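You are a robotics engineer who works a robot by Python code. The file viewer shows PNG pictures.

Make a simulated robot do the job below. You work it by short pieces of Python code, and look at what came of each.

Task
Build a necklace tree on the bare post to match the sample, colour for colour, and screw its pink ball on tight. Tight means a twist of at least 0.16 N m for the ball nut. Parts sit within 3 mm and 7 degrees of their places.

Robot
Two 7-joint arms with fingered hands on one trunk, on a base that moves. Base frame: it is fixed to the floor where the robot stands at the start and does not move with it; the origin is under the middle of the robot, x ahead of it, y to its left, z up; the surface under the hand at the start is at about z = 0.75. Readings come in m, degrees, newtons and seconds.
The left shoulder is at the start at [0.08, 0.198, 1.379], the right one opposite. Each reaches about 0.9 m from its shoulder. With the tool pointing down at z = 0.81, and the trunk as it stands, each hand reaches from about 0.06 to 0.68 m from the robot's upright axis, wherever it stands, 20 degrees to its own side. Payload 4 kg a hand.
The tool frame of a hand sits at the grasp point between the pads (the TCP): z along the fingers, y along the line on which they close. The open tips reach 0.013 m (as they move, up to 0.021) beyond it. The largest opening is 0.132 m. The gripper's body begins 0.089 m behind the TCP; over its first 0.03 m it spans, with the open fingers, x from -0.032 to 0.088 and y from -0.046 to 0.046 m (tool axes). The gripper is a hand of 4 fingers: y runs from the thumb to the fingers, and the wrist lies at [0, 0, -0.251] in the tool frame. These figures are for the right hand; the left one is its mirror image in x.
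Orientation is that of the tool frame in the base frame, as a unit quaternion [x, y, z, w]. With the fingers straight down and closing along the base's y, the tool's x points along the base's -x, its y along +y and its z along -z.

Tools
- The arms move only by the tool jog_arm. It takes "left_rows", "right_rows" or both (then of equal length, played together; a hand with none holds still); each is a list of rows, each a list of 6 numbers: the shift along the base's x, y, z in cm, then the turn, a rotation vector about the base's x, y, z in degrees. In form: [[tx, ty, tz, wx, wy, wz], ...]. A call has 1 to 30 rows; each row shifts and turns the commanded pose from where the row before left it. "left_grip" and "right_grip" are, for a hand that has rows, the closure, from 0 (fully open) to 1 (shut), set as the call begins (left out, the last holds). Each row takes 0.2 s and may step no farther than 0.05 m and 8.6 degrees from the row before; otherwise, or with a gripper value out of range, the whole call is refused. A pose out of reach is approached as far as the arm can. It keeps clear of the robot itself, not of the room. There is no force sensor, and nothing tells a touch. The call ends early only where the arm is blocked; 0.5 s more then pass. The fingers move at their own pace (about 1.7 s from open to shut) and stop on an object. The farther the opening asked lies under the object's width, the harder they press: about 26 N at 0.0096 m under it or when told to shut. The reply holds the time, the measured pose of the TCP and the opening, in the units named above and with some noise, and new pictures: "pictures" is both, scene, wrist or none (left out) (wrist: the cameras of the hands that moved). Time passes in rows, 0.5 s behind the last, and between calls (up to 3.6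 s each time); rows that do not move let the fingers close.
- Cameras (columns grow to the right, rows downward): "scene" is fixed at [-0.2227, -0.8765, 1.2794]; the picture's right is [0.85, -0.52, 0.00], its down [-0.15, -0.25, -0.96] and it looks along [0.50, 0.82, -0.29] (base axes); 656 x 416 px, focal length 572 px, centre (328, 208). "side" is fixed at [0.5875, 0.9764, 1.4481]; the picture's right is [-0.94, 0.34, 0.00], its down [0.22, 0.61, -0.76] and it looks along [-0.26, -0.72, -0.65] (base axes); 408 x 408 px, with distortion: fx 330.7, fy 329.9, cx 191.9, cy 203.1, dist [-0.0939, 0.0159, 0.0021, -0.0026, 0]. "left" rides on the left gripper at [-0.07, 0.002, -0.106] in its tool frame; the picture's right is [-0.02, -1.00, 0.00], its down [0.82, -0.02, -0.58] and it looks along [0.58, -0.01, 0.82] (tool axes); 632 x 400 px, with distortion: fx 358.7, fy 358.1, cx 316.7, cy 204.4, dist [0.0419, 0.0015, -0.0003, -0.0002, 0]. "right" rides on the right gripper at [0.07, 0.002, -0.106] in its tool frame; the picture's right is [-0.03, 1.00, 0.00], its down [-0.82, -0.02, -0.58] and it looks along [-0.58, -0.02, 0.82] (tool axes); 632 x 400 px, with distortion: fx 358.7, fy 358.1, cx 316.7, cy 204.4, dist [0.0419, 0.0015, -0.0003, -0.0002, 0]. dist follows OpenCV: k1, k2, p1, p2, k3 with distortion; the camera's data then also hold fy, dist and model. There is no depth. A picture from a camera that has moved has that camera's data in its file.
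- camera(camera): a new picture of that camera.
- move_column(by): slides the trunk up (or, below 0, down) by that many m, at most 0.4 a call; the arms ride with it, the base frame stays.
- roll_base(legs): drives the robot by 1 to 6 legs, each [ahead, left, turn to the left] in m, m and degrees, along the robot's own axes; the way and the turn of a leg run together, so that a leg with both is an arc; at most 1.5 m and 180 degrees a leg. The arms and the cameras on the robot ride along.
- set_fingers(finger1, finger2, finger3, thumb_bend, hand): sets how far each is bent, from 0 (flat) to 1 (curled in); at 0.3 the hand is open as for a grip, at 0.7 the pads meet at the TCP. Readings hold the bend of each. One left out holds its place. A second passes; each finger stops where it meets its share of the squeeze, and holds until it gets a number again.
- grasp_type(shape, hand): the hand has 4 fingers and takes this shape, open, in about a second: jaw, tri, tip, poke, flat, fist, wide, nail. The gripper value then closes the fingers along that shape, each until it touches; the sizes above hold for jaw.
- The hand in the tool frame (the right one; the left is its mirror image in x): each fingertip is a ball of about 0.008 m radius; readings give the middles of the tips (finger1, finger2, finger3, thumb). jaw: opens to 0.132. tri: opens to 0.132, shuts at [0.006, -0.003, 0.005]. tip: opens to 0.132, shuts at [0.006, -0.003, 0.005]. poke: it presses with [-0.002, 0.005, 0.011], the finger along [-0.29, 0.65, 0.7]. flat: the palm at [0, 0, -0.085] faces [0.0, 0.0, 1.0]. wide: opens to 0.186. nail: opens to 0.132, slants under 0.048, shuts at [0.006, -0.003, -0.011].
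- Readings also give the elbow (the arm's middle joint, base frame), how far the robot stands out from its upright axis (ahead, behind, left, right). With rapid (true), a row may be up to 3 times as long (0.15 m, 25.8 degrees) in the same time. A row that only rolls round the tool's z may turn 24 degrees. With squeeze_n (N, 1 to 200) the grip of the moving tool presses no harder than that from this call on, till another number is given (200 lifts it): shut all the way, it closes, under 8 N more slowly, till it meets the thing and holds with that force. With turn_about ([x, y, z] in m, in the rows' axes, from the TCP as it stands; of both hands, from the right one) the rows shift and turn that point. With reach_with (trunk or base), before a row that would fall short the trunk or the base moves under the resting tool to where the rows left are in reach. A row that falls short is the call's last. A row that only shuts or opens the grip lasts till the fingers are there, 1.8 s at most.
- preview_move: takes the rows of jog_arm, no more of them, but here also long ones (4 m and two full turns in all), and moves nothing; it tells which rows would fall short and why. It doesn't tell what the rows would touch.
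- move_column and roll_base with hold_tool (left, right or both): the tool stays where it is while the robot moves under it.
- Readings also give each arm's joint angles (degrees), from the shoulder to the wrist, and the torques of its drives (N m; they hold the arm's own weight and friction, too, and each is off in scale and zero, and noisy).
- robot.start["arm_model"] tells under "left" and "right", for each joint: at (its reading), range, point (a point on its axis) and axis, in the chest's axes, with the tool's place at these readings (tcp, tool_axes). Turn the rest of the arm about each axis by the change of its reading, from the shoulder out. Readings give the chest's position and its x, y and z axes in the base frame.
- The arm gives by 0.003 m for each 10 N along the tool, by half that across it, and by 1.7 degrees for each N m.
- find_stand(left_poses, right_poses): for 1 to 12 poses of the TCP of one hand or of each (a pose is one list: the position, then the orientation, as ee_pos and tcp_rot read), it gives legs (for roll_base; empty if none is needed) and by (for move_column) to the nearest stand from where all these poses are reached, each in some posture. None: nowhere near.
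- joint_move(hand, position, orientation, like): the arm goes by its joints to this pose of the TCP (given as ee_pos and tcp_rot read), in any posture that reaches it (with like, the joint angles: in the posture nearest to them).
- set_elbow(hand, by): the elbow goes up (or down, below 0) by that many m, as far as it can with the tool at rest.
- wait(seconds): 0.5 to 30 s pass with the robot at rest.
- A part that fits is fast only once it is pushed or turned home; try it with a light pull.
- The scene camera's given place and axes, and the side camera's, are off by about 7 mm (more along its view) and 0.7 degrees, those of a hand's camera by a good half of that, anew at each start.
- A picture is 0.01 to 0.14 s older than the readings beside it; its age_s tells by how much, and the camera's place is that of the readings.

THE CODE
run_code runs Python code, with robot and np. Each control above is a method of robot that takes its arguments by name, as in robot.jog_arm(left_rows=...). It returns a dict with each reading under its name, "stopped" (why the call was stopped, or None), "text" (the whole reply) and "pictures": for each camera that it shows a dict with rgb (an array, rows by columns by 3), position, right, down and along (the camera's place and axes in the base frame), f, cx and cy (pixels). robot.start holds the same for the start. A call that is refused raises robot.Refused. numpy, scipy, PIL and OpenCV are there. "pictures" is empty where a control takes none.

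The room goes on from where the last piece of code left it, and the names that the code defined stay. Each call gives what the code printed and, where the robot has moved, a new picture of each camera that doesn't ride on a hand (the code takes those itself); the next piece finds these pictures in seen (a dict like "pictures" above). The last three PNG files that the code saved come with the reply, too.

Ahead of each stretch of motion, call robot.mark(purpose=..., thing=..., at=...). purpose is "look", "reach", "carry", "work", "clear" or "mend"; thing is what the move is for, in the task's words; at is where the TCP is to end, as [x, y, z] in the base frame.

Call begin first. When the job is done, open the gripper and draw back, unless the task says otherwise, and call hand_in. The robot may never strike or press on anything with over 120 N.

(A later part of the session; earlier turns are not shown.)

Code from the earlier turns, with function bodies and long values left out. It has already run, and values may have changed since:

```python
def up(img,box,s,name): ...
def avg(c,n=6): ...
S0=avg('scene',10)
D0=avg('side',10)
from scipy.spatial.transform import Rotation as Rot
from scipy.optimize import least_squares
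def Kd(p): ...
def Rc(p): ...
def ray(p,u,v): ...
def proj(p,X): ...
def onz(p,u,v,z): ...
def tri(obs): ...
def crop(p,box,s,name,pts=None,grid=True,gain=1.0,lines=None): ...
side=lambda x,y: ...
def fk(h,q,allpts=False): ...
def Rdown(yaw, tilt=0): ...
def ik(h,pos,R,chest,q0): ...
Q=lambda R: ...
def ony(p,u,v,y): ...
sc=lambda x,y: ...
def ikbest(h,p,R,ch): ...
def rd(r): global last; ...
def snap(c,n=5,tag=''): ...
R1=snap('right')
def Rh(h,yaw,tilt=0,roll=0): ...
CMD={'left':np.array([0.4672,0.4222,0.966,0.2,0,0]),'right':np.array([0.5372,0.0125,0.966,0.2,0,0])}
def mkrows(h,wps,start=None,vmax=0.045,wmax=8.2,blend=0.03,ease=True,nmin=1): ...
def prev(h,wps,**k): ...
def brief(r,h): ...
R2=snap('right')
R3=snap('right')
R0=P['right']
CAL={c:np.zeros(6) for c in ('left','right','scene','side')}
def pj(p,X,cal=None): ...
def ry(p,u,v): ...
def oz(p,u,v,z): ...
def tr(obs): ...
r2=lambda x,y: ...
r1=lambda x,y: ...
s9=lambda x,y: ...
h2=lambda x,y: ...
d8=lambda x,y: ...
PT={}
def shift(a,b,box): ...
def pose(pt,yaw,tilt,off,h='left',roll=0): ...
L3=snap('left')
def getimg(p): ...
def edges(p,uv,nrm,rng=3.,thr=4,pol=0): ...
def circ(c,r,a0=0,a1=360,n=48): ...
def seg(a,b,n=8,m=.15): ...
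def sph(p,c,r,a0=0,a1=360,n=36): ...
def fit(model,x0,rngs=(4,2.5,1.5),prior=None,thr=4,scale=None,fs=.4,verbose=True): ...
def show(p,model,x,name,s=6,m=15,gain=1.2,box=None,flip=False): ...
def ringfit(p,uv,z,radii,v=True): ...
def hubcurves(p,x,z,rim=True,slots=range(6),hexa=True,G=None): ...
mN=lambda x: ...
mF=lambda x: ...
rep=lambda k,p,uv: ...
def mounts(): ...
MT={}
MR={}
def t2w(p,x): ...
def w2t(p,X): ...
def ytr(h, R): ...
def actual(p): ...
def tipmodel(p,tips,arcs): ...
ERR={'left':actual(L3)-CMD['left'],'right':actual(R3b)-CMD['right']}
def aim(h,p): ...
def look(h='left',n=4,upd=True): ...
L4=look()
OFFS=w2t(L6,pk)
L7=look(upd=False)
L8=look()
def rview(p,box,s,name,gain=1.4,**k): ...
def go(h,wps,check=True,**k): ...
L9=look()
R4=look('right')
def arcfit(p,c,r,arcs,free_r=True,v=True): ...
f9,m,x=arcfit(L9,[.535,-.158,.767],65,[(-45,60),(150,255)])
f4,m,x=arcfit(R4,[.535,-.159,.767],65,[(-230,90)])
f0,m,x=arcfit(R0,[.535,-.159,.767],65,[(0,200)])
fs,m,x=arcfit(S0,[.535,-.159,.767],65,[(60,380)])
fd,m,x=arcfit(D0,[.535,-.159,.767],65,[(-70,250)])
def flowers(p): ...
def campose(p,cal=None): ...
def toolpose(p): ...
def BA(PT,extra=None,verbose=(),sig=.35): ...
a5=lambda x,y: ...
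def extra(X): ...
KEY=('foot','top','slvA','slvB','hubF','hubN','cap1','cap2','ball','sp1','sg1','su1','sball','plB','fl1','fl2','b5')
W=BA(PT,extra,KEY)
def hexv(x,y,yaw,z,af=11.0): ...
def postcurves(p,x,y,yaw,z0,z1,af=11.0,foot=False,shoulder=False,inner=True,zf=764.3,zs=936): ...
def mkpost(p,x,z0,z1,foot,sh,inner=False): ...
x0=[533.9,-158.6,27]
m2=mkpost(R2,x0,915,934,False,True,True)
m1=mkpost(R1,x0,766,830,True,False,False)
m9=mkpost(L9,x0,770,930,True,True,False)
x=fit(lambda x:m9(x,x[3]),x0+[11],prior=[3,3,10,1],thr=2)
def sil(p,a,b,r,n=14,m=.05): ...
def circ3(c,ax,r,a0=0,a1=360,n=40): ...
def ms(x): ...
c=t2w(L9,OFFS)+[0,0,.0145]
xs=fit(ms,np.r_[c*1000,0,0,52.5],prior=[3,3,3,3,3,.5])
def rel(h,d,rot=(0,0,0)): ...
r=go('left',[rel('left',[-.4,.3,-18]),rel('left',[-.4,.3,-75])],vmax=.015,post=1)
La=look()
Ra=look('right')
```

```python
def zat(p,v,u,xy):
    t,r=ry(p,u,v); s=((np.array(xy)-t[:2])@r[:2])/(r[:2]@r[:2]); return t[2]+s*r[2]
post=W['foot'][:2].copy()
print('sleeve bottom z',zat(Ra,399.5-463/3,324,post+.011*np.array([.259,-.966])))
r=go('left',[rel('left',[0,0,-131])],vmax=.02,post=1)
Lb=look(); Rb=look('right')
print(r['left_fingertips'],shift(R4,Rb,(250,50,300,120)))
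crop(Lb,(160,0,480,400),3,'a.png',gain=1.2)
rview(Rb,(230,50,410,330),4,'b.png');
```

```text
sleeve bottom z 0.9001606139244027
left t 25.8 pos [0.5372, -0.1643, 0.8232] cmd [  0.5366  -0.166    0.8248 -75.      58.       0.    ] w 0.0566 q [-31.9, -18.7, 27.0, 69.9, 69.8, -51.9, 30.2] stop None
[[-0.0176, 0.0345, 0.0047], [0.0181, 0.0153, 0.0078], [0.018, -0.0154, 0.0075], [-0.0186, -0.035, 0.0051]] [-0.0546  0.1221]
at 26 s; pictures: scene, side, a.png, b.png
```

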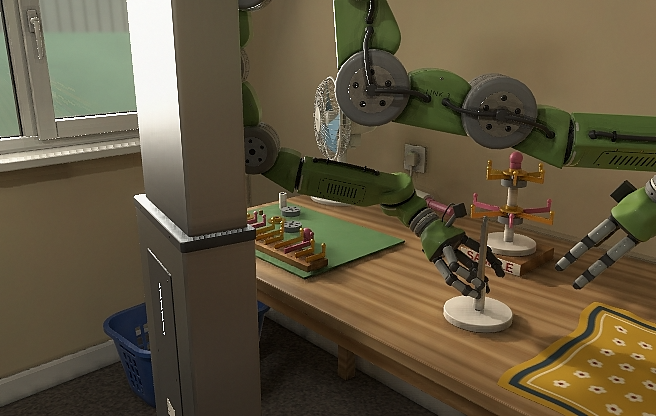

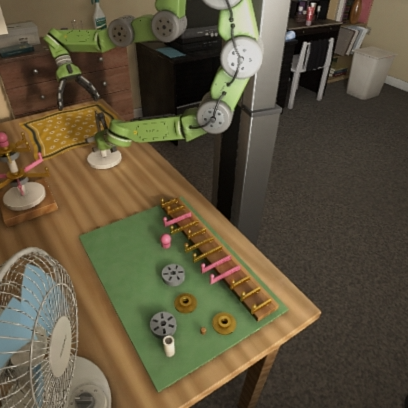

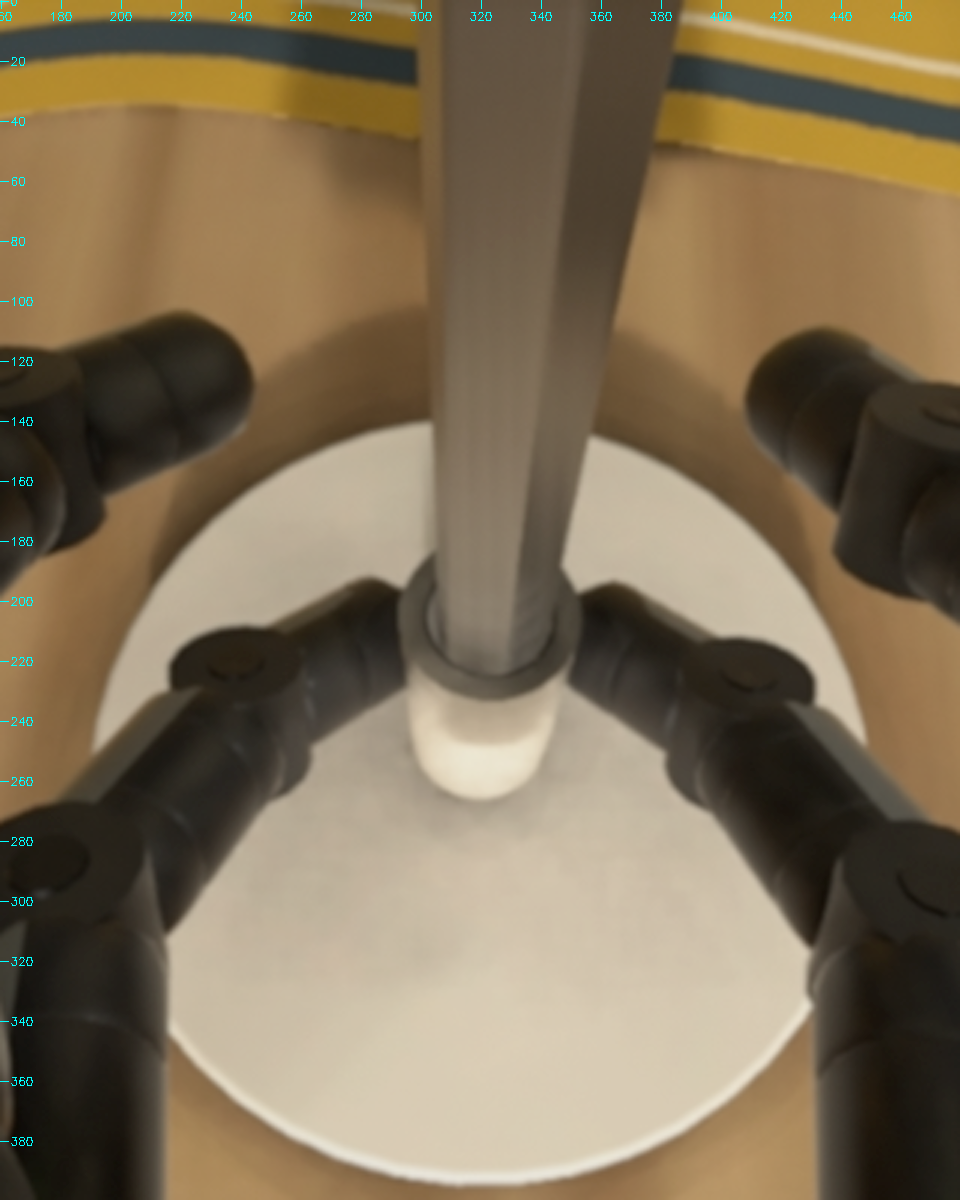

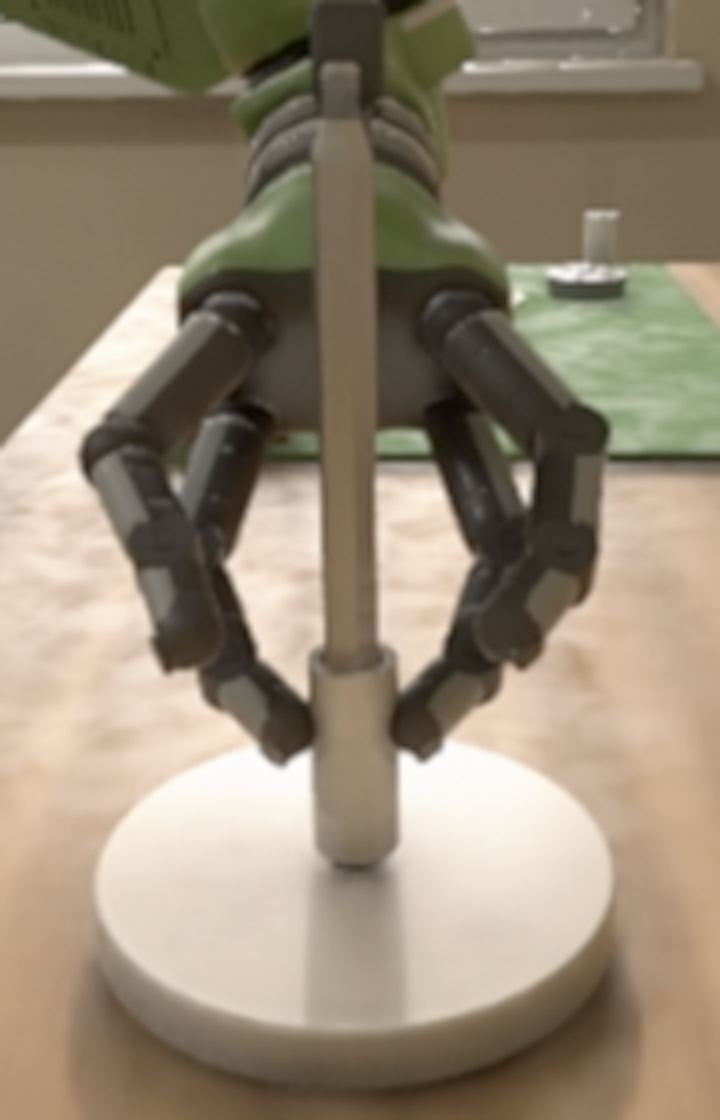

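```python
mb=mkpost(Lb,[533.9,-158.6,27.8],822,900,False,False,True)
xb=fit(lambda x:mb(x,12.0),[533.9,-158.6,27.8],rngs=(8,4,2),prior=[3,3,10],thr=1.5); show(Lb,lambda x:mb(x,12),xb,'a.png',s=4)
Lb['d']=np.zeros(6); print(actual(Lb),CMD['left'])
c=W['hubF']*1000
for p,sl in ((L3,[0,1,5]),(L7,[0,5,3])):
    mF=lambda x:hubcurves(p,x,c[2]/1000,G=[29,13,25,5.2,12.2],slots=sl,rim=False)
    xF=fit(mF,[c[0],c[1],141])
OFFH=np.array([.018,0,.0065])
hp=np.r_[W['hubF'][:2],.7655]
back=pose([post[0]-.015,post[1]+.06,.84],-73,58,OFFH)
wpH=[back,pose([.63,.10,.86],-42,58,OFFH),pose([.655,.38,.86],5,58,OFFH),pose(hp+[0,-.01,.07],50,56,OFFH)]
for w in wpH: print(w.round(3),(w[:3]-Rh('left',*w[3:])[:,2]*.251).round(3))
prev('left',wpH,blend=.08)
```

```text
fit [ 536.24 -159.26   27.43] sd [0.03 0.11 0.19] n 75 med 0.18 inl 0.91
[  0.5375  -0.165    0.8241 -75.2806  58.0237  -0.1369] [  0.5366  -0.166    0.8248 -75.      58.       0.    ]
fit [514.82 593.34 141.09] sd [0.05 0.05 0.16] n 85 med 0.08 inl 0.99
fit [517.18 594.36 140.86] sd [0.05 0.05 0.17] n 70 med 0.1 inl 0.97
[  0.52   -0.102   0.859 -73.     58.      0.   ] [0.458 0.101 0.992]
[  0.633   0.097   0.879 -42.     58.      0.   ] [0.475 0.24  1.012]
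[ 0.659  0.38   0.879  5.    58.     0.   ] [0.447 0.362 1.012]
[ 0.518  0.587  0.854 50.    56.     0.   ] [0.384 0.427 0.994]
20 rows; every row is in reach
left fingertips at the last pose, as now bent (base frame): [[0.5, 0.621, 0.867], [0.504, 0.595, 0.836], [0.528, 0.575, 0.835], [0.555, 0.576, 0.867]]
at 26 s; pictures: scene, side, a.png
```

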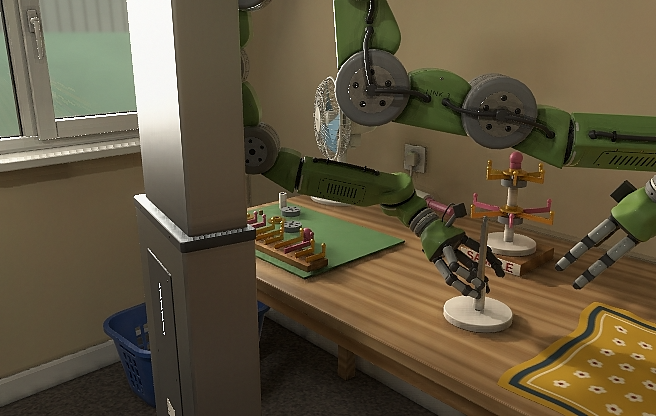

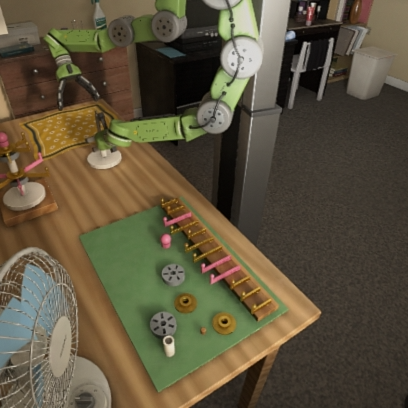

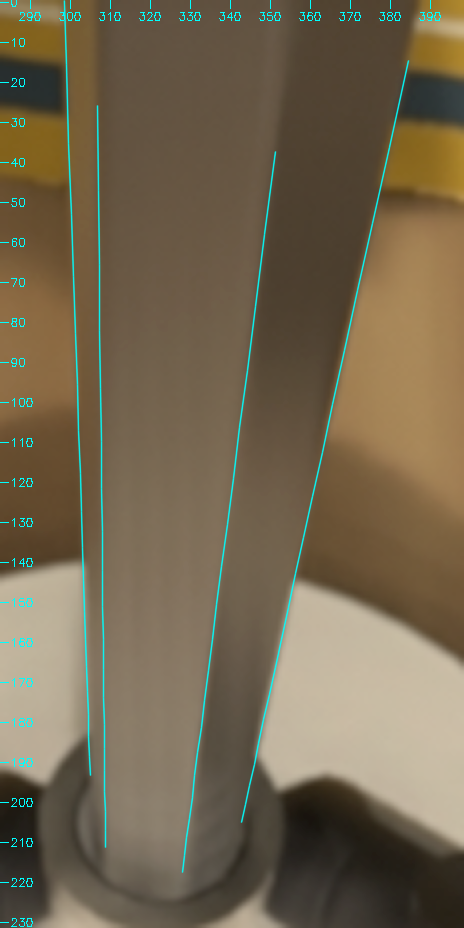

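```python
r=go('left',[rel('left',[0,0,-3])],quiet=True)
robot.mark(purpose="clear",thing="white sleeve",at=[float(x) for x in wpH[0][:3]])
def grip(h,g,squeeze=None,n=1):
    a={h+'_rows':[[0.]*6]*n,h+'_grip':float(g)}
    if squeeze: a['squeeze_n']=squeeze
    r=rd(robot.jog_arm(**a)); print('grip',r[h+'_gripper_width'],r[h+'_shape'],r[h+'_fingertips'],r['stopped']); return r
r=grip('left',.42)
ERR['left']=np.zeros(6)
robot.mark(purpose="reach",thing="grey hub",at=[float(x) for x in pose(hp,50,58,OFFH)[:3]])
r=go('left',wpH,blend=.08,vmax=.04,post=1)
Lc=look(); Rc_=look('right')
crop(Lc,(0,0,632,400),2,'a.png',gain=1.2,pts=[pj(Lc,W[k])[0] for k in ('slvB','hubF','cap1','cap2','hubN')])
rview(Rc_,(230,50,410,330),4,'b.png');
```

```text
grip 0.0803 tri [[-0.0179, 0.0479, 0.0062], [0.018, 0.0453, 0.0058], [0.0183, -0.0461, 0.0052], [-0.0191, -0.0486, 0.0061]] None
left t 33.5 pos [0.518, 0.5892, 0.8555] cmd [ 0.5178  0.5869  0.8541 50.     56.      0.    ] w 0.0794 q [56.0, -30.4, 40.8, 71.8, 19.1, -30.7, 84.3] stop None
at 34 s; pictures: scene, side, a.png, b.png
```

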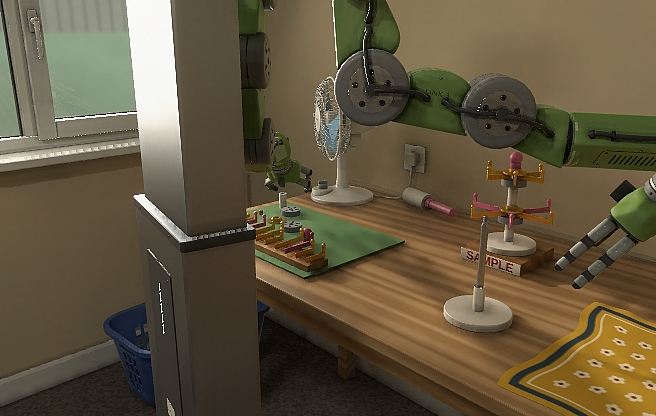

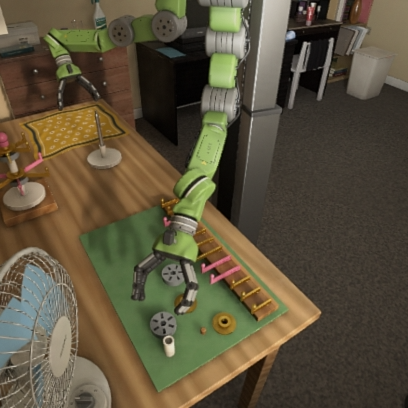

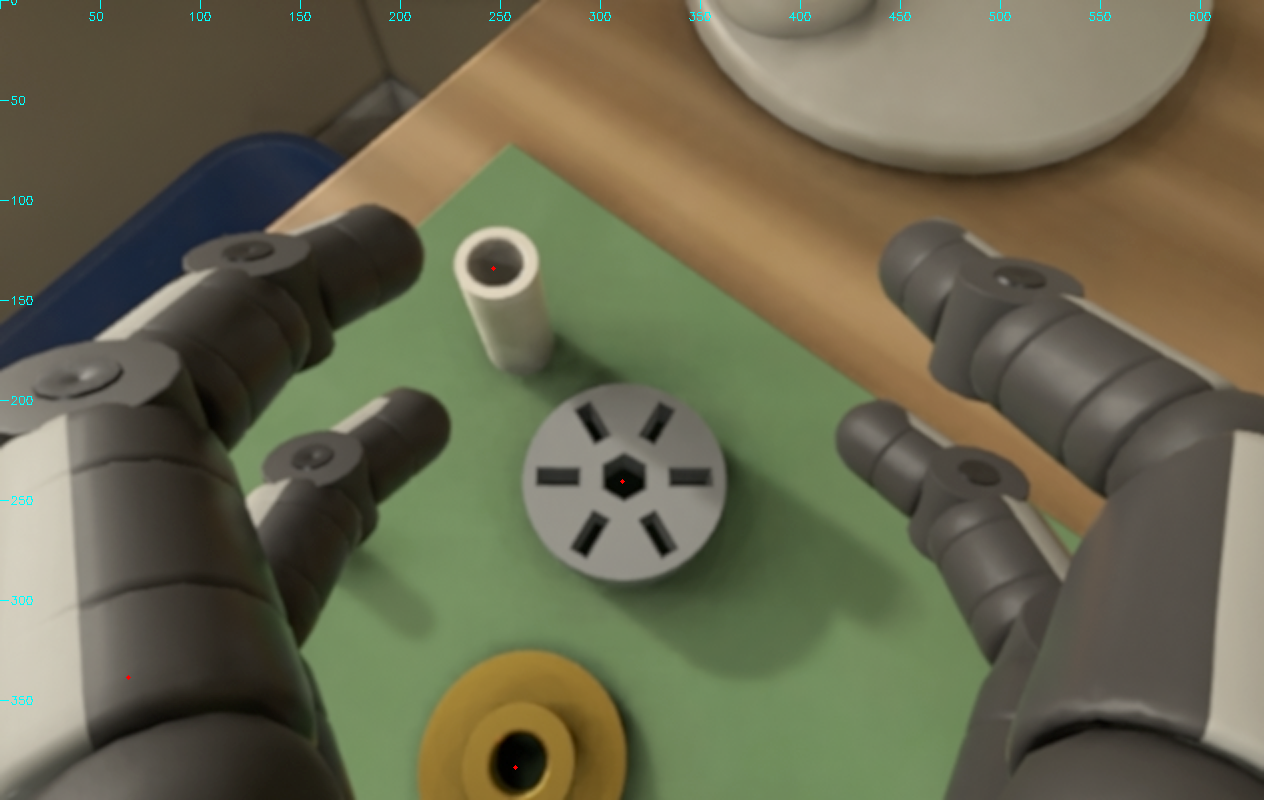

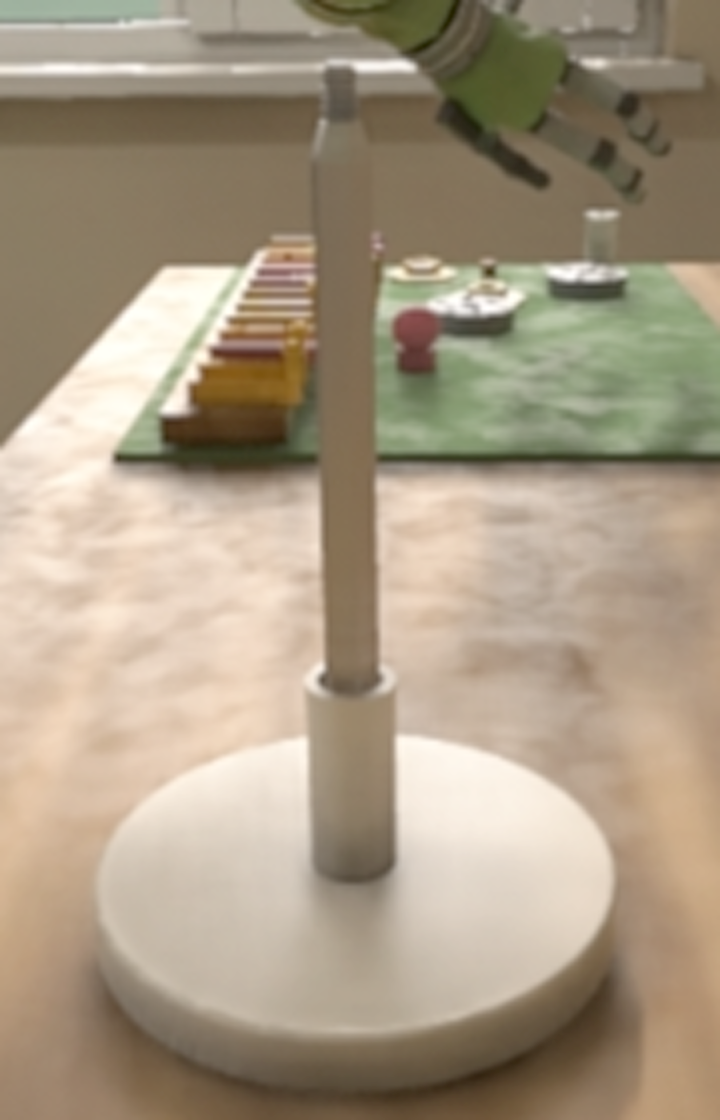

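```python
Lc=look()
HG=np.array([29,13,25,5.2,12.2])
c=W['hubF']*1000
mF=lambda x:hubcurves(Lc,x,c[2]/1000,G=x[3:])
xF=fit(mF,np.r_[c[0],c[1],141,HG]); show(Lc,mF,xF,'a.png',s=8)
o={'hubF':tuple(pj(Lc,[xF[0]/1000,xF[1]/1000,c[2]/1000])[0]),'slvB':ringfit(Lc,h2(496,263),.8065,[11,7.4]),'cap2':ringfit(Lc,h2(519,762),.7687,[7.3])}
for k in o: PT[k].append((Lc,*o[k]))
PT['matFL']=[(L3,*h2(595,130)),(Lc,*h2(511,143)),(L7,303.3,93.5),(D0,157.5,392.5)]
xx=fit(lambda x:hubcurves(L7,x,c[2]/1000,G=HG,slots=[0,5,3],rim=False),[c[0],c[1],141]); PT['hubF'].append((L7,*pj(L7,[xx[0]/1000,xx[1]/1000,c[2]/1000])[0]))
PT['slvB'].append((L7,*ringfit(L7,(358.3,135),.8065,[11,7.4])))
W=BA(PT,extra,('foot','slvB','hubF','cap2','matFL'))
for p,arc in ((Lc,(200,310)),(L4,(130,260)),(L7,(130,260))):
    fit(lambda x:[(p,circ([*W['slvB'][:2],x[0]/1000],.011,*arc,20))],[754.5])
fit(lambda x:[(L3,circ([*W['hubF'][:2],x[0]/1000],.029,150,210,20))],[754.5])
fit(lambda x:[(L4,circ([*W['hubF'][:2],x[0]/1000],.029,150,210,20))],[754.5])
print(actual(Lc),CMD['left'])
```

```text
fit [516.12 594.13 141.18  29.25  12.93  25.26   5.31  12.21] sd [0.02 0.02 0.06 0.03 0.04 0.05 0.04 0.08] n 202 med 0.09 inl 1.0
fit [520.25 654.69  11.16   7.54] sd [0.04 0.03 0.04 0.04] n 95 med 0.16 inl 0.92
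fit [449.19 553.3    7.32] sd [0.04 0.05 0.03] n 45 med 0.22 inl 0.96
fit [517.18 594.36 140.86] sd [0.05 0.05 0.17] n 70 med 0.1 inl 0.97
fit [521.42 655.    11.27   7.35] sd [0.05 0.04 0.05 0.04] n 94 med 0.19 inl 0.95
left [ 0.13 -0.28 -0.14 -2.47  3.38 -0.39] +- [0.16 0.17 0.1  1.21 0.97 0.83]
right [ 0.13 -0.14 -0.31 -2.37  1.34  0.35] +- [0.09 0.09 0.08 0.79 1.13 0.85]
scene [-0.04 -0.54 -0.13 -6.16  0.78  0.24] +- [0.11 0.11 0.09 2.77 2.83 2.01]
side [ 0.04  0.06 -0.2  -0.25 -0.19  2.88] +- [0.18 0.17 0.15 2.75 2.82 1.97]
pic d rms [0.03 0.03 0.03 0.33 0.54 0.27]
foot [ 0.5341 -0.1584  0.7647] [0.6 0.6 1.1] [[-0.5, -0.2], [0.3, 0.2], [-0.0, -0.0], [0.0, -0.1], [-0.0, -0.1], [0.0, 0.1]]
slvB [0.5194 0.6543 0.8071] [0.9 0.9 1. ] [[0.1, -0.1], [0.1, -0.0], [-0.1, 0.0], [-0.1, 0.0], [-0.1, -0.1], [0.0, 0.2], [0.1, 0.0]]
hubF [0.5152 0.594  0.7733] [0.8 0.8 1.1] [[-0.3, -0.5], [-0.1, 0.1], [-0.0, 0.0], [0.0, 0.1], [0.0, -0.1]]
cap2 [0.4485 0.5534 0.7693] [0.8 0.8 1.1] [[-0.4, -0.1], [0.2, 0.1], [0.3, -0.1], [0.1, -0.1], [-0.1, -0.1]]
matFL [0.5661 0.7256 0.7554] [0.9 1.1 1.3] [[0.1, -0.0], [0.1, -0.1], [-0.2, 0.3], [-0.2, -0.2]]
fit [758.24] sd [0.29] n 13 med 0.35 inl 0.62
fit [757.36] sd [0.1] n 17 med 0.12 inl 1.0
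fit [758.01] sd [0.23] n 16 med 0.18 inl 0.94
fit [757.8] sd [0.25] n 9 med 0.08 inl 0.89
fit [757.45] sd [0.13] n 16 med 0.25 inl 1.0
[ 0.5168  0.5882  0.8566 49.9928 56.2539 -0.2067] [ 0.5178  0.5869  0.8541 50.     56.      0.    ]
at 34 s; pictures: a.png
```

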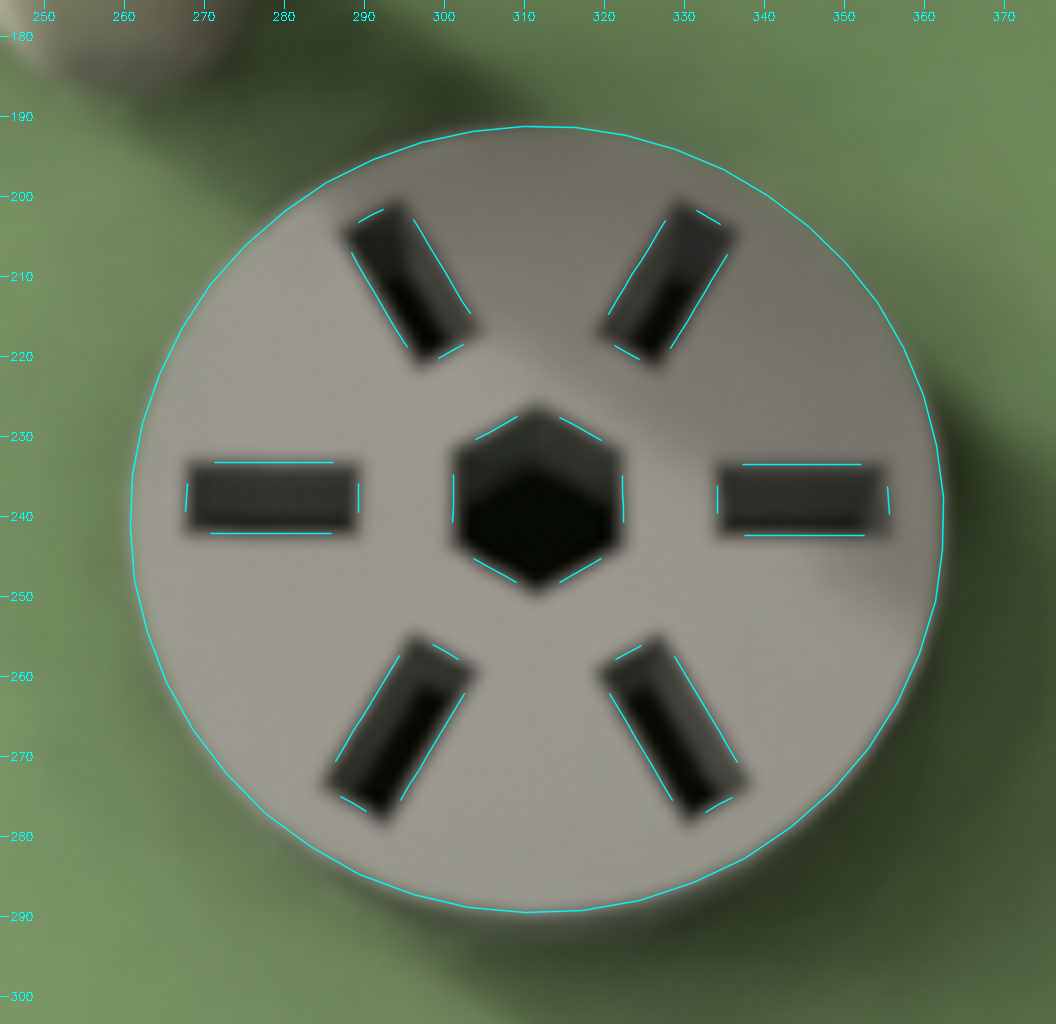

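```python
ERR['left']=actual(Lc)-CMD['left']; ERR['left'][3:]*=.5
hp=np.r_[W['hubF'][:2],.7685]
OFFH=np.array([.018,0,.0065])
tgt=pose(hp,50,58,OFFH)
r=go('left',[aim('left',pose(hp+[0,0,.03],50,58,OFFH)),aim('left',tgt)],vmax=.025,post=1)
Ld=look()
def hubfit(p,c0,yaw0,slots=range(6),rim=True,tilt=False,hexa=True,rngs=(6,3,1.5),v=True):
    def m(x):
        G=[x[4],19-x[5]/2,19+x[5]/2,x[6],x[7]]
        cs=hubcurves(p,[x[0],x[1],x[3]],x[2]/1000,G=G,slots=slots,rim=rim,hexa=hexa)
        if tilt:
            R=Rot.from_rotvec(np.radians([x[8],x[9],0])).as_matrix(); c=x[:3]/1000
            cs=[(q,(C-c)@R.T+c) for q,C in cs]
        return cs
    x0=np.r_[np.array(c0)*1000,yaw0,29.15,12.3,5.3,12.25]; pr=[10,10,10,10,.1,.2,.2,.2]
    if tilt: x0=np.r_[x0,0,0]; pr+=[10,10]
    return fit(m,x0,rngs=rngs,prior=pr,verbose=v),m
x,m=hubfit(Ld,W['hubF'],141.1); show(Ld,m,x,'a.png',s=4,m=60)
print('hub top in tool',w2t(Ld,x[:3]/1000),'pinch-hubtop',t2w(Ld,OFFH)*1000-x[:3],actual(Ld),r['left_fingertips'])
```

```text
left t 35.0 pos [0.5196, 0.5971, 0.7847] cmd [ 0.5189  0.5957  0.7847 50.0036 57.873   0.1034] w 0.0794 q [56.5, -18.6, 27.5, 61.2, 28.4, -15.6, 66.5] stop None
fit [516.11 593.55 773.42 141.17  29.1   12.48   5.49  12.36] sd [0.04 0.04 0.14 0.04 0.04 0.04 0.03 0.06] n 201 med 0.1 inl 1.0
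hub top in tool [0.0134 0.0015 0.0026] pinch-hubtop [ 1.732  -0.2727 -6.0047] [ 0.5204  0.5963  0.7861 49.9622 57.9899 -0.1784] [[-0.0169, 0.0474, 0.0062], [0.0182, 0.0469, 0.0063], [0.0183, -0.0461, 0.0052], [-0.018, -0.0469, 0.0063]]
at 35 s; pictures: scene, side, a.png
```

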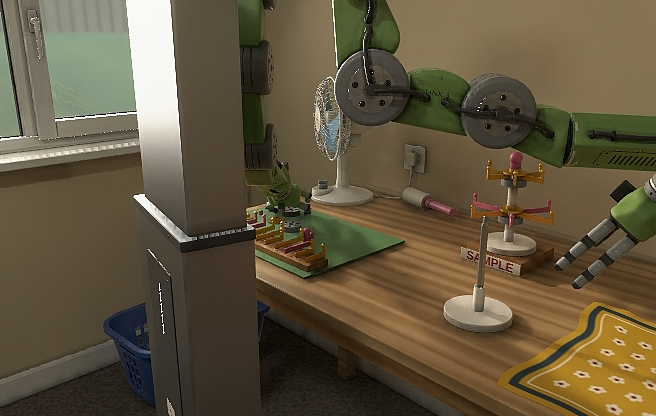

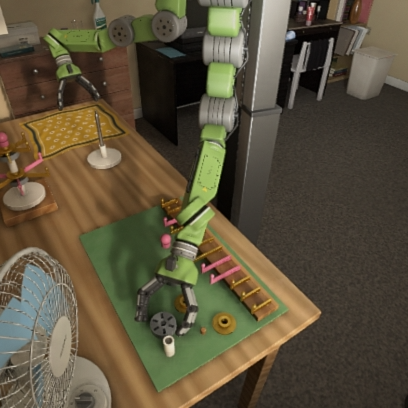

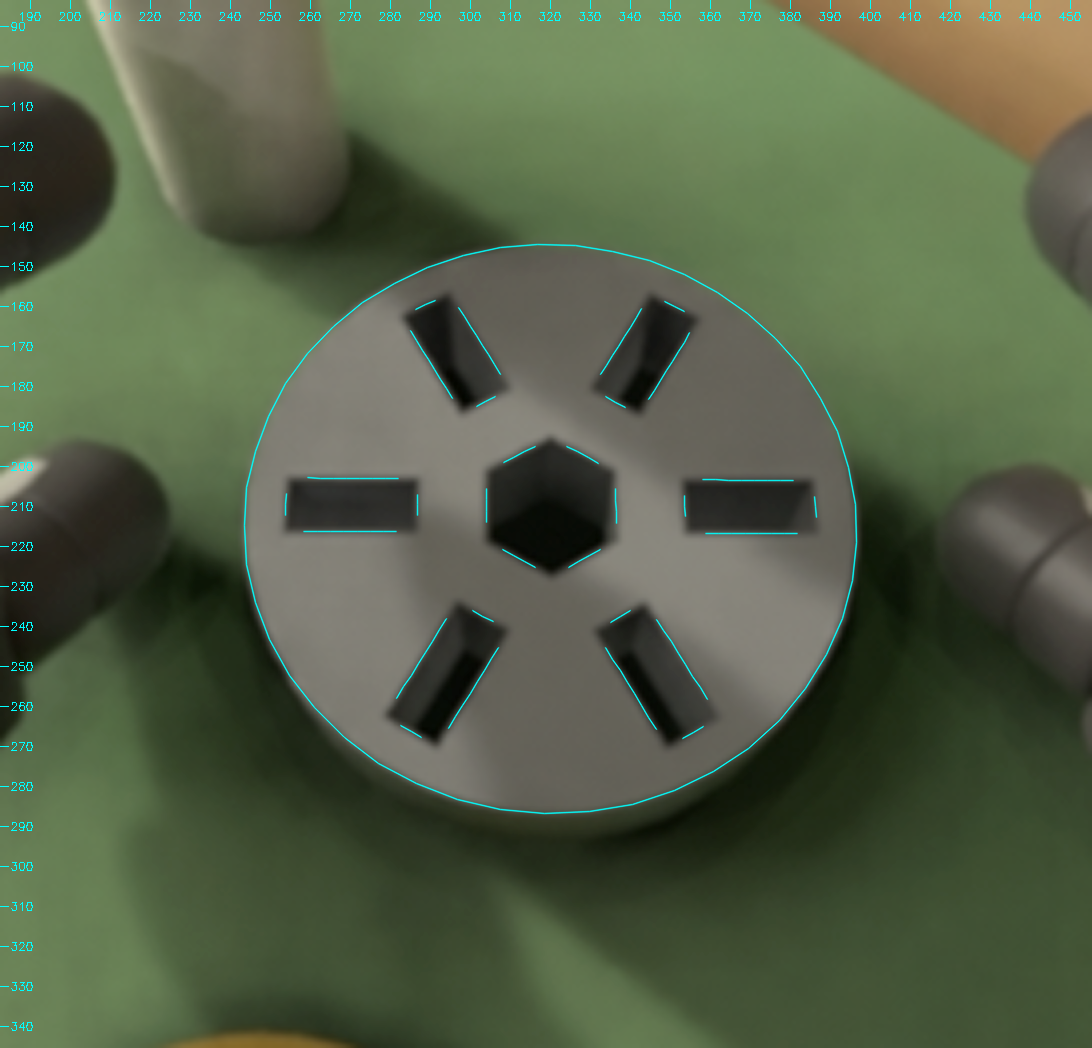

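```python
r=rd(robot.set_fingers(finger2=.60,finger3=.60,hand='left')); print(r['left_fingertips'],r['left_bend'])
robot.mark(purpose="carry",thing="grey hub onto the post",at=[float(x) for x in pose([*post,.826],-63.5,58,OFFH)[:3]])
r=go('left',[rel('left',[0,0,70])],vmax=.02,post=1); print(r['left_fingertips'])
Le=look()
x,m=hubfit(Le,t2w(Le,[0.0134,0.0005,0.0026]),141.1,tilt=True); show(Le,m,x,'a.png',s=4,m=60)
print('hub top in tool',w2t(Le,x[:3]/1000),actual(Le))
```

```text
[[-0.0169, 0.0474, 0.0062], [0.0182, 0.0278, 0.0055], [0.0181, -0.0408, 0.0064], [-0.018, -0.0469, 0.0063]] [0.47, 0.58, 0.5, 0.47]
left t 37.7 pos [0.5198, 0.5975, 0.8549] cmd [ 0.5189  0.5957  0.8547 50.0036 57.873   0.1034] w 0.0787 q [56.5, -28.9, 39.9, 70.0, 20.7, -27.7, 80.8] stop None
[[-0.0169, 0.0474, 0.0062], [0.0176, 0.0266, 0.0042], [0.018, -0.042, 0.0061], [-0.018, -0.0469, 0.0063]]
fit [516.54 592.72 840.57 142.95  29.24  12.91   5.48  12.75   0.44   0.95] sd [0.17 0.16 0.58 0.11 0.14 0.2  0.07 0.18 0.42 0.52] n 70 med 0.13 inl 0.84
hub top in tool [ 0.0141 -0.0003  0.003 ] [ 0.5195  0.5967  0.8541 49.8375 57.8255 -0.3301]
at 38 s; pictures: scene, side, a.png
```

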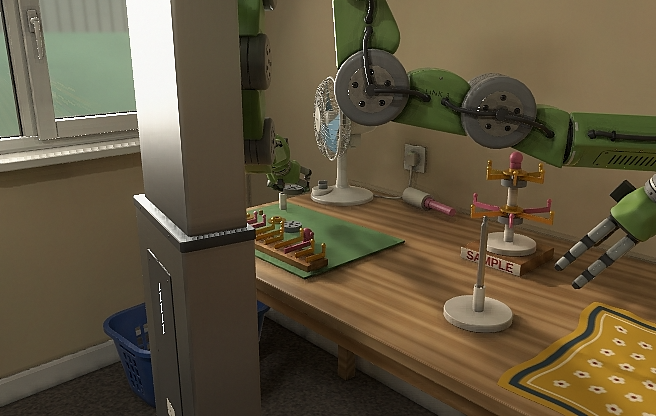

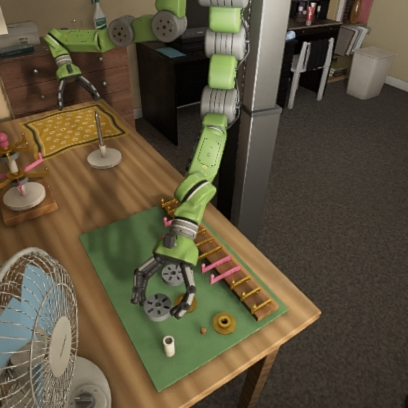

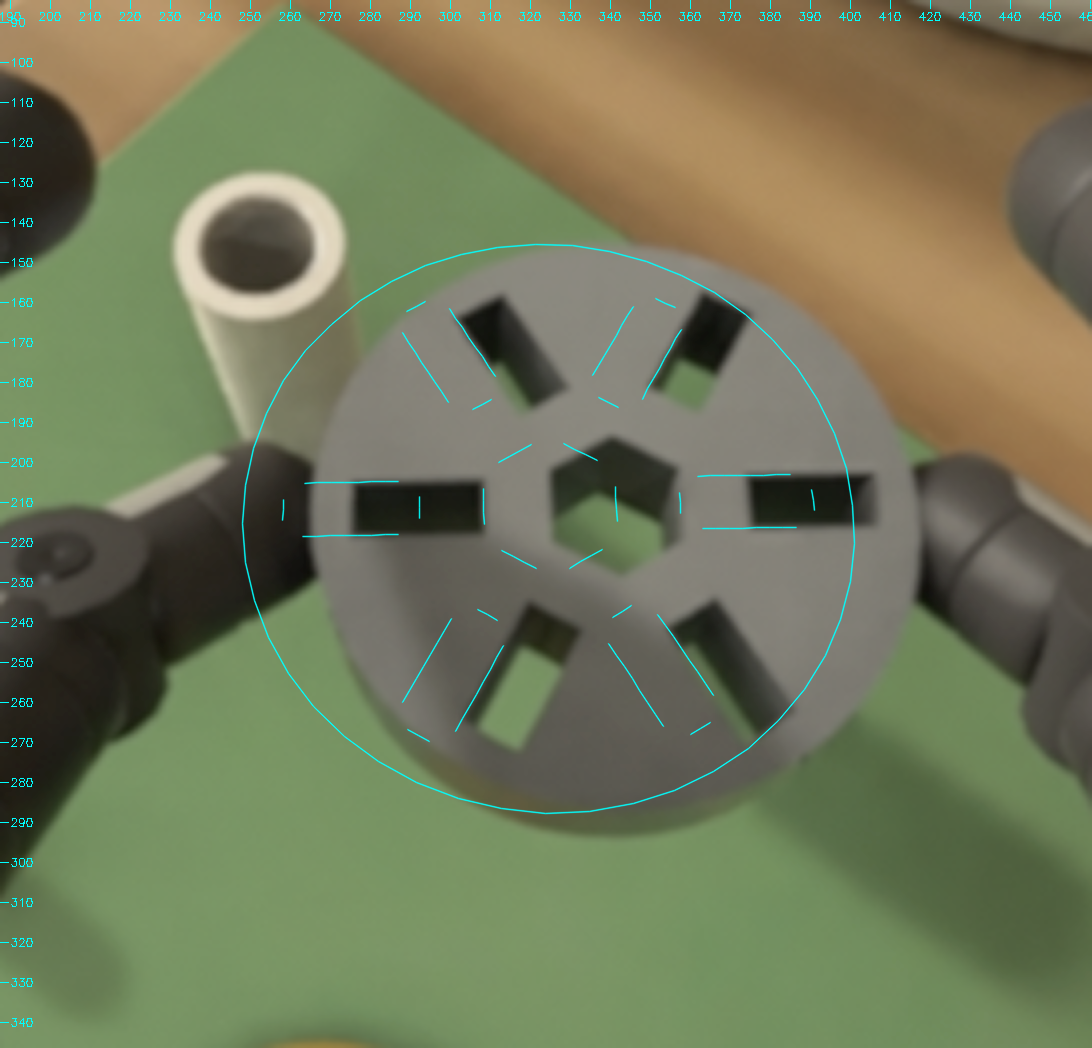

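```python
Le=look()
x,m=hubfit(Le,t2w(Le,[0.0134,-0.0067,0.0026]),142,tilt=True); show(Le,m,x,'a.png',s=4,m=60)
HIN=w2t(Le,x[:3]/1000); aL=actual(Le); print('hub top in tool',HIN,aL,'rel yaw',x[3]-aL[3])
yw=27.5-(x[3]-aL[3]); yw=(yw+90)%60-90; print(yw)
hv=pose([*post,.9855],yw,58,HIN)
wpC=[pose([.58,.53,.86],35,58,HIN),pose([.66,.37,.87],3,58,HIN),pose([.635,.11,.92],-40,58,HIN),pose([.59,-.04,.995],-55,58,HIN),hv]
for w in wpC: print(w.round(3),(w[:3]-Rh('left',*w[3:])[:,2]*.251).round(3))
prev('left',wpC+[pose([*post,.83],yw,58,HIN)],blend=.06)
```

```text
fit [521.48 588.69 840.97 143.07  29.05  12.47   5.47  12.57   0.69   0.92] sd [0.06 0.05 0.18 0.07 0.05 0.05 0.03 0.06 0.19 0.18] n 192 med 0.12 inl 0.95
hub top in tool [ 0.0137 -0.0067  0.0028] [ 0.5195  0.5967  0.8541 49.8375 57.8255 -0.3301] rel yaw 93.2307292108215
-65.7307292108215
[ 0.58   0.538  0.873 35.    58.     0.   ] [0.406 0.416 1.006]
[ 0.664  0.377  0.883  3.    58.     0.   ] [0.452 0.366 1.016]
[  0.643   0.112   0.933 -40.     58.      0.   ] [0.48  0.249 1.066]
[  0.598  -0.04    1.008 -55.     58.      0.   ] [0.476 0.134 1.141]
[  0.542  -0.16    0.999 -65.731  58.      0.   ] [0.455 0.034 1.132]
23 rows; every row is in reach
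left fingertips at the last pose, as now bent (base frame): [[0.591, -0.153, 0.856], [0.565, -0.143, 0.826], [0.502, -0.172, 0.825], [0.505, -0.192, 0.856]]
at 38 s; pictures: scene, side, a.png
```

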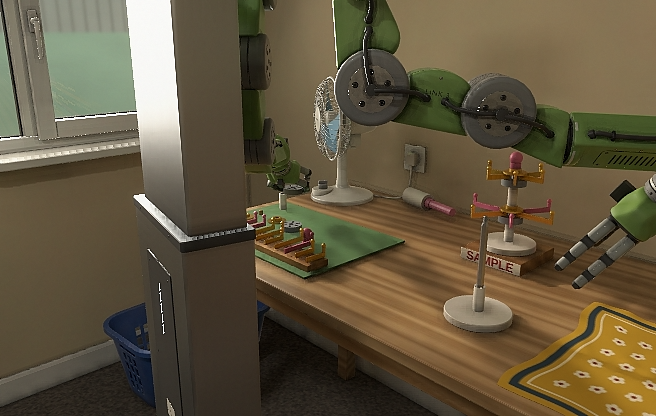

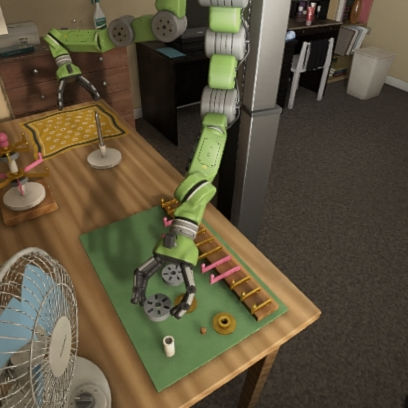

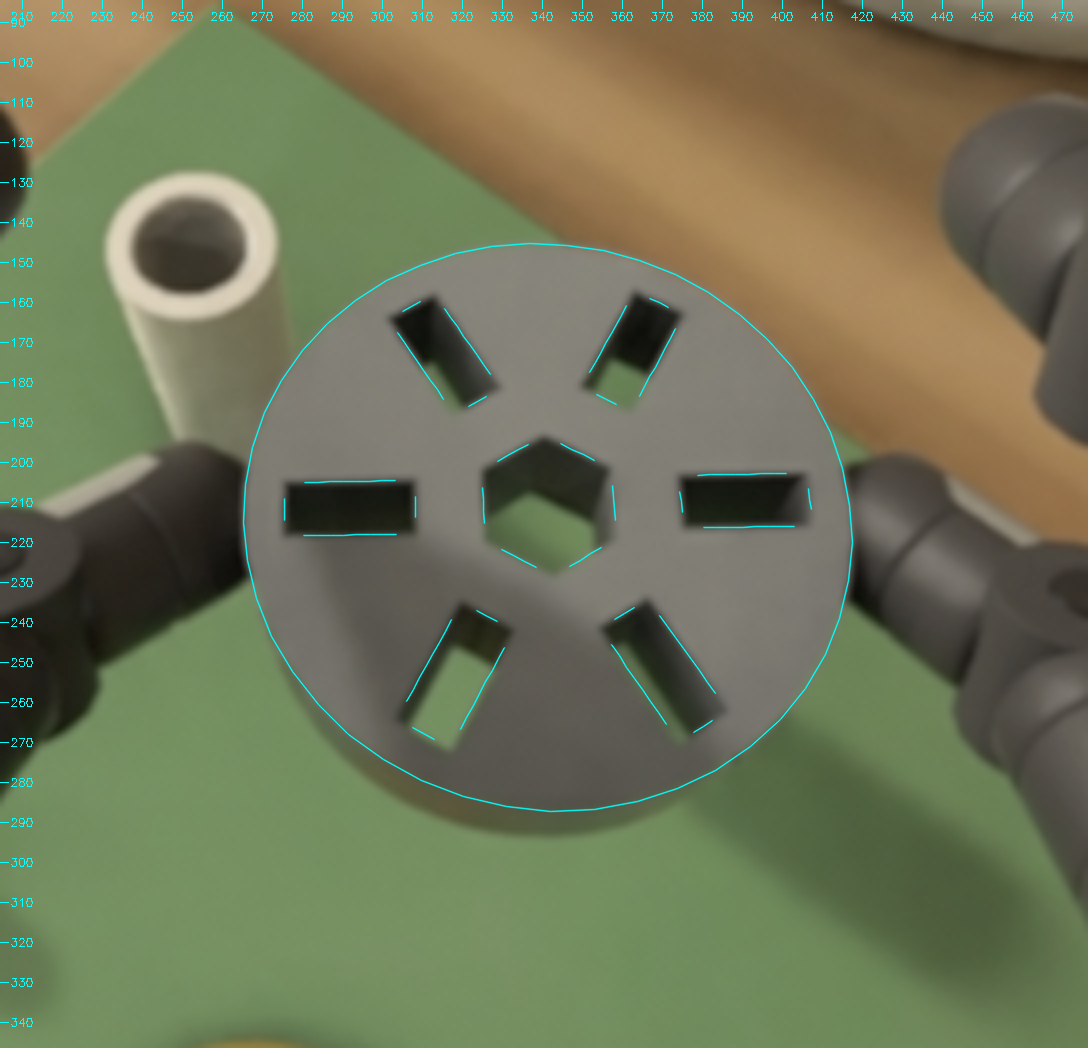

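```python
ERR['left']=np.array([.0005,.0008,.0003,-.15,0,-.15])
hv=pose([*post,.9815],yw,58,HIN); wpC[-1]=aim('left',hv)
wpC.insert(-1,aim('left',pose([post[0]+.012,post[1]+.025,.992],yw+2,58,HIN)))
r=go('left',wpC,blend=.06,vmax=.036,post=1); print(r['left_fingertips'])
Lf=look(); Rf=look('right')
x,m=hubfit(Lf,t2w(Lf,HIN),27.5,tilt=True); show(Lf,m,x,'a.png',s=3,box=(200,120,460,400))
print('hub top in tool',w2t(Lf,x[:3]/1000),actual(Lf))
xh=x
f,mm,xx=arcfit(Lf,[*post,.7647],64.7,[(0,60),(60,120),(120,220)])
rview(Rf,(260,270,400,380),8,'b.png');
```

```text
STOPPED time_s: 41.7
left_ee_pos: [0.6362, 0.0982, 0.9446]
left_tcp_rot: [0.306, 0.819, -0.164, 0.457]
left_gripper_width: 0.0783
left_shape: fingers
left_bend: [0.47, 0.58, 0.49, 0.47]
left_fingertips: [[-0.0169, 0.0474, 0.0062], [0.0176, 0.0266, 0.0042], [0.018, -0.042, 0.0061], [-0.018, -0.0469, 0.0063]]
left_joint angles: [8.7, -40.9, 46.0, 90.3, 67.4, -70.2, 48.0]
left_joint torques: [0.45, 2.75, 7.61, 6.38, 0.91, 0.51, 0.01]
left_elbow: [0.1667, 0.1921, 1.085]
right_ee_pos: [0.584, -0.3451, 0.9253]
right_tcp_rot: [0.756, -0.58, -0.241, -0.183]
right_gripper_width: 0.1318
right_shape: jaw
right_bend: [0.3, 0.3, 0.3, 0.3]
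right_fingertips: [[0.0182, 0.0747, 0.0051], [-0.0179, 0.0735, 0.0046], [-0.0181, -0.0748, 0.0052], [0.018, -0.0739, 0.0049]]
right_joint angles: [36.4, 4.3, 63.2, 20.3, 139.0, 153.0, -110.7]
right_joint torques: [-0.5, 13.09, 12.05, 5.72, 0.32, 0.4, -0.06]
right_elbow: [0.375, -0.3036, 1.1764]
left joints allow a turn about the tool's z of: [220.0, -20.0]
trunk travel left (down, up): [-0.786, 0.054]
robot x, y, heading: [0.1487, -0.0, 0.3]
stands out: [0.543, 0.275, 0.292, 0.547]
chest position: [0.1508, -0.0009, 1.3774]
chest axes: [[1.0, 0.0037, -0.0015], [-0.0037, 1.0, 0.0006], [0.0015, -0.0006, 1.0]]
stopped in row 18 (right hand): the arm was blocked; the commanded pose is now the measured one
left t 41.7 pos [0.6362, 0.0982, 0.9446] cmd [  0.5415  -0.1611   0.9943 -65.5807  58.       0.15  ] w 0.0783 q [8.7, -40.9, 46.0, 90.3, 67.4, -70.2, 48.0] stop stopped in row 18 (right hand): the arm was blocked; the commanded pose is now the measured one
Traceback (most recent call last):
  File "code46", line 5, in <module>
    r=go('left',wpC,blend=.06,vmax=.036,post=1); print(r['left_fingertips'])
  File "code32", line 13, in go
    raise RuntimeError('stopped; CMD reset to %s'%CMD[h])
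RuntimeError: stopped; CMD reset to [  0.6367   0.0985   0.9445 -41.57    58.0873  -1.2101]
at 42 s; pictures: scene, side
```

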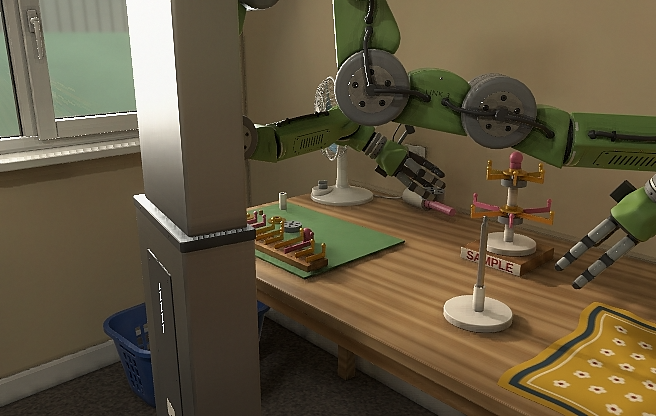

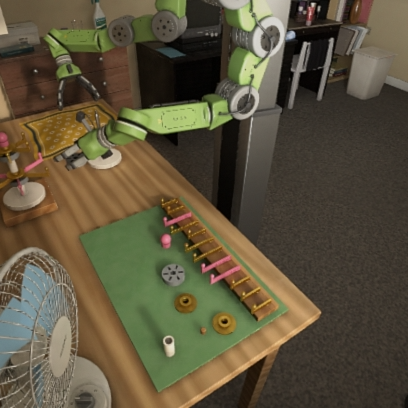

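```python
print(CMD['left'])
wpC=[pose([.645,.03,.95],-46,58,HIN),pose([.60,-.08,.99],-58,58,HIN),pose([post[0]+.012,post[1]+.015,.992],yw+1,58,HIN),hv]
for w in wpC: print(w.round(3),(w[:3]-Rh('left',*w[3:])[:,2]*.251).round(3))
prev('left',wpC,blend=.05,vmax=.025)
pp=snap('right',2); print(shift(Rc_,pp,(250,50,390,150)),actual(pp))
pl=snap('left',2); print(shift(Le,pl,(300,170,380,250)))
```

```text
[  0.6367   0.0985   0.9445 -41.57    58.0873  -1.2101]
[  0.653   0.031   0.963 -46.     58.      0.   ] [0.505 0.184 1.096]
[  0.608  -0.081   1.003 -58.     58.      0.   ] [0.495 0.1   1.136]
[  0.554  -0.145   1.005 -64.731  58.      0.   ] [0.463 0.047 1.138]
[  0.542  -0.16    0.995 -65.731  58.      0.   ] [0.455 0.034 1.128]
14 rows; every row is in reach
left fingertips at the last pose, as now bent (base frame): [[0.592, -0.154, 1.008], [0.565, -0.144, 0.978], [0.503, -0.174, 0.977], [0.506, -0.193, 1.008]]
[-0.1238  0.2182] [  0.583   -0.3434   0.9246 104.8903 -35.1817  -0.1973]
[ 0.092  -1.5521]
at 42 s; pictures: scene, side
```

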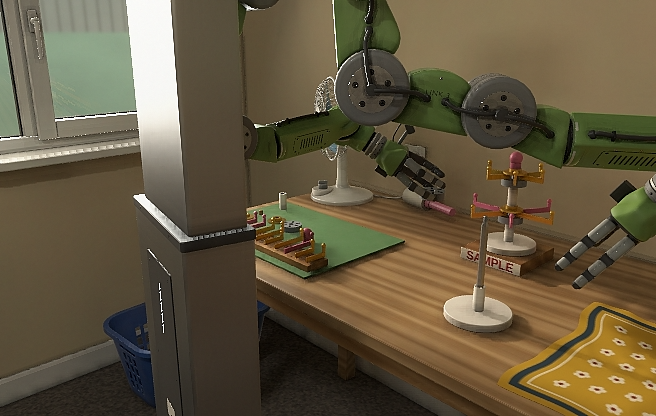

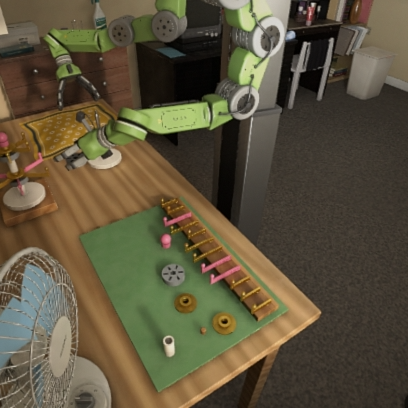

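```python
r=go('left',wpC,blend=.05,vmax=.028,post=1); print(r['left_fingertips'])
Lf=look(); Rf=look('right')
x,m=hubfit(Lf,t2w(Lf,HIN),27.5,tilt=True); show(Lf,m,x,'a.png',s=3,box=(200,120,460,400))
print('hub top in tool',w2t(Lf,x[:3]/1000),actual(Lf))
xh=x
f,mm,xx=arcfit(Lf,[*post,.7647],64.7,[(20,60),(60,120),(120,210)])
rview(Rf,(260,270,400,380),8,'b.png');
```

```text
left t 45.2 pos [0.5431, -0.1598, 0.9949] cmd [  0.542   -0.1603   0.9946 -65.7307  58.       0.    ] w 0.0783 q [-35.8, -38.4, 53.4, 88.8, 48.7, -63.3, 70.3] stop None
[[-0.0169, 0.0474, 0.0062], [0.0176, 0.0266, 0.0042], [0.018, -0.042, 0.0061], [-0.018, -0.0469, 0.0063]]
fit [ 534.11 -158.87  982.21   26.9    28.9    12.55    5.57   12.59    0.15   -0.07] sd [0.03 0.08 0.21 0.08 0.05 0.06 0.04 0.1  0.26 0.18] n 185 med 0.16 inl 0.94
hub top in tool [ 0.0137 -0.0067  0.0031] [  0.5422  -0.1603   0.9955 -65.2497  57.9389   0.3843]
fit [ 533.88 -159.6    64.7 ] sd [0.08 0.13 0.1 ] n 41 med 0.06 inl 1.0
at 45 s; pictures: scene, side, a.png, b.png
```

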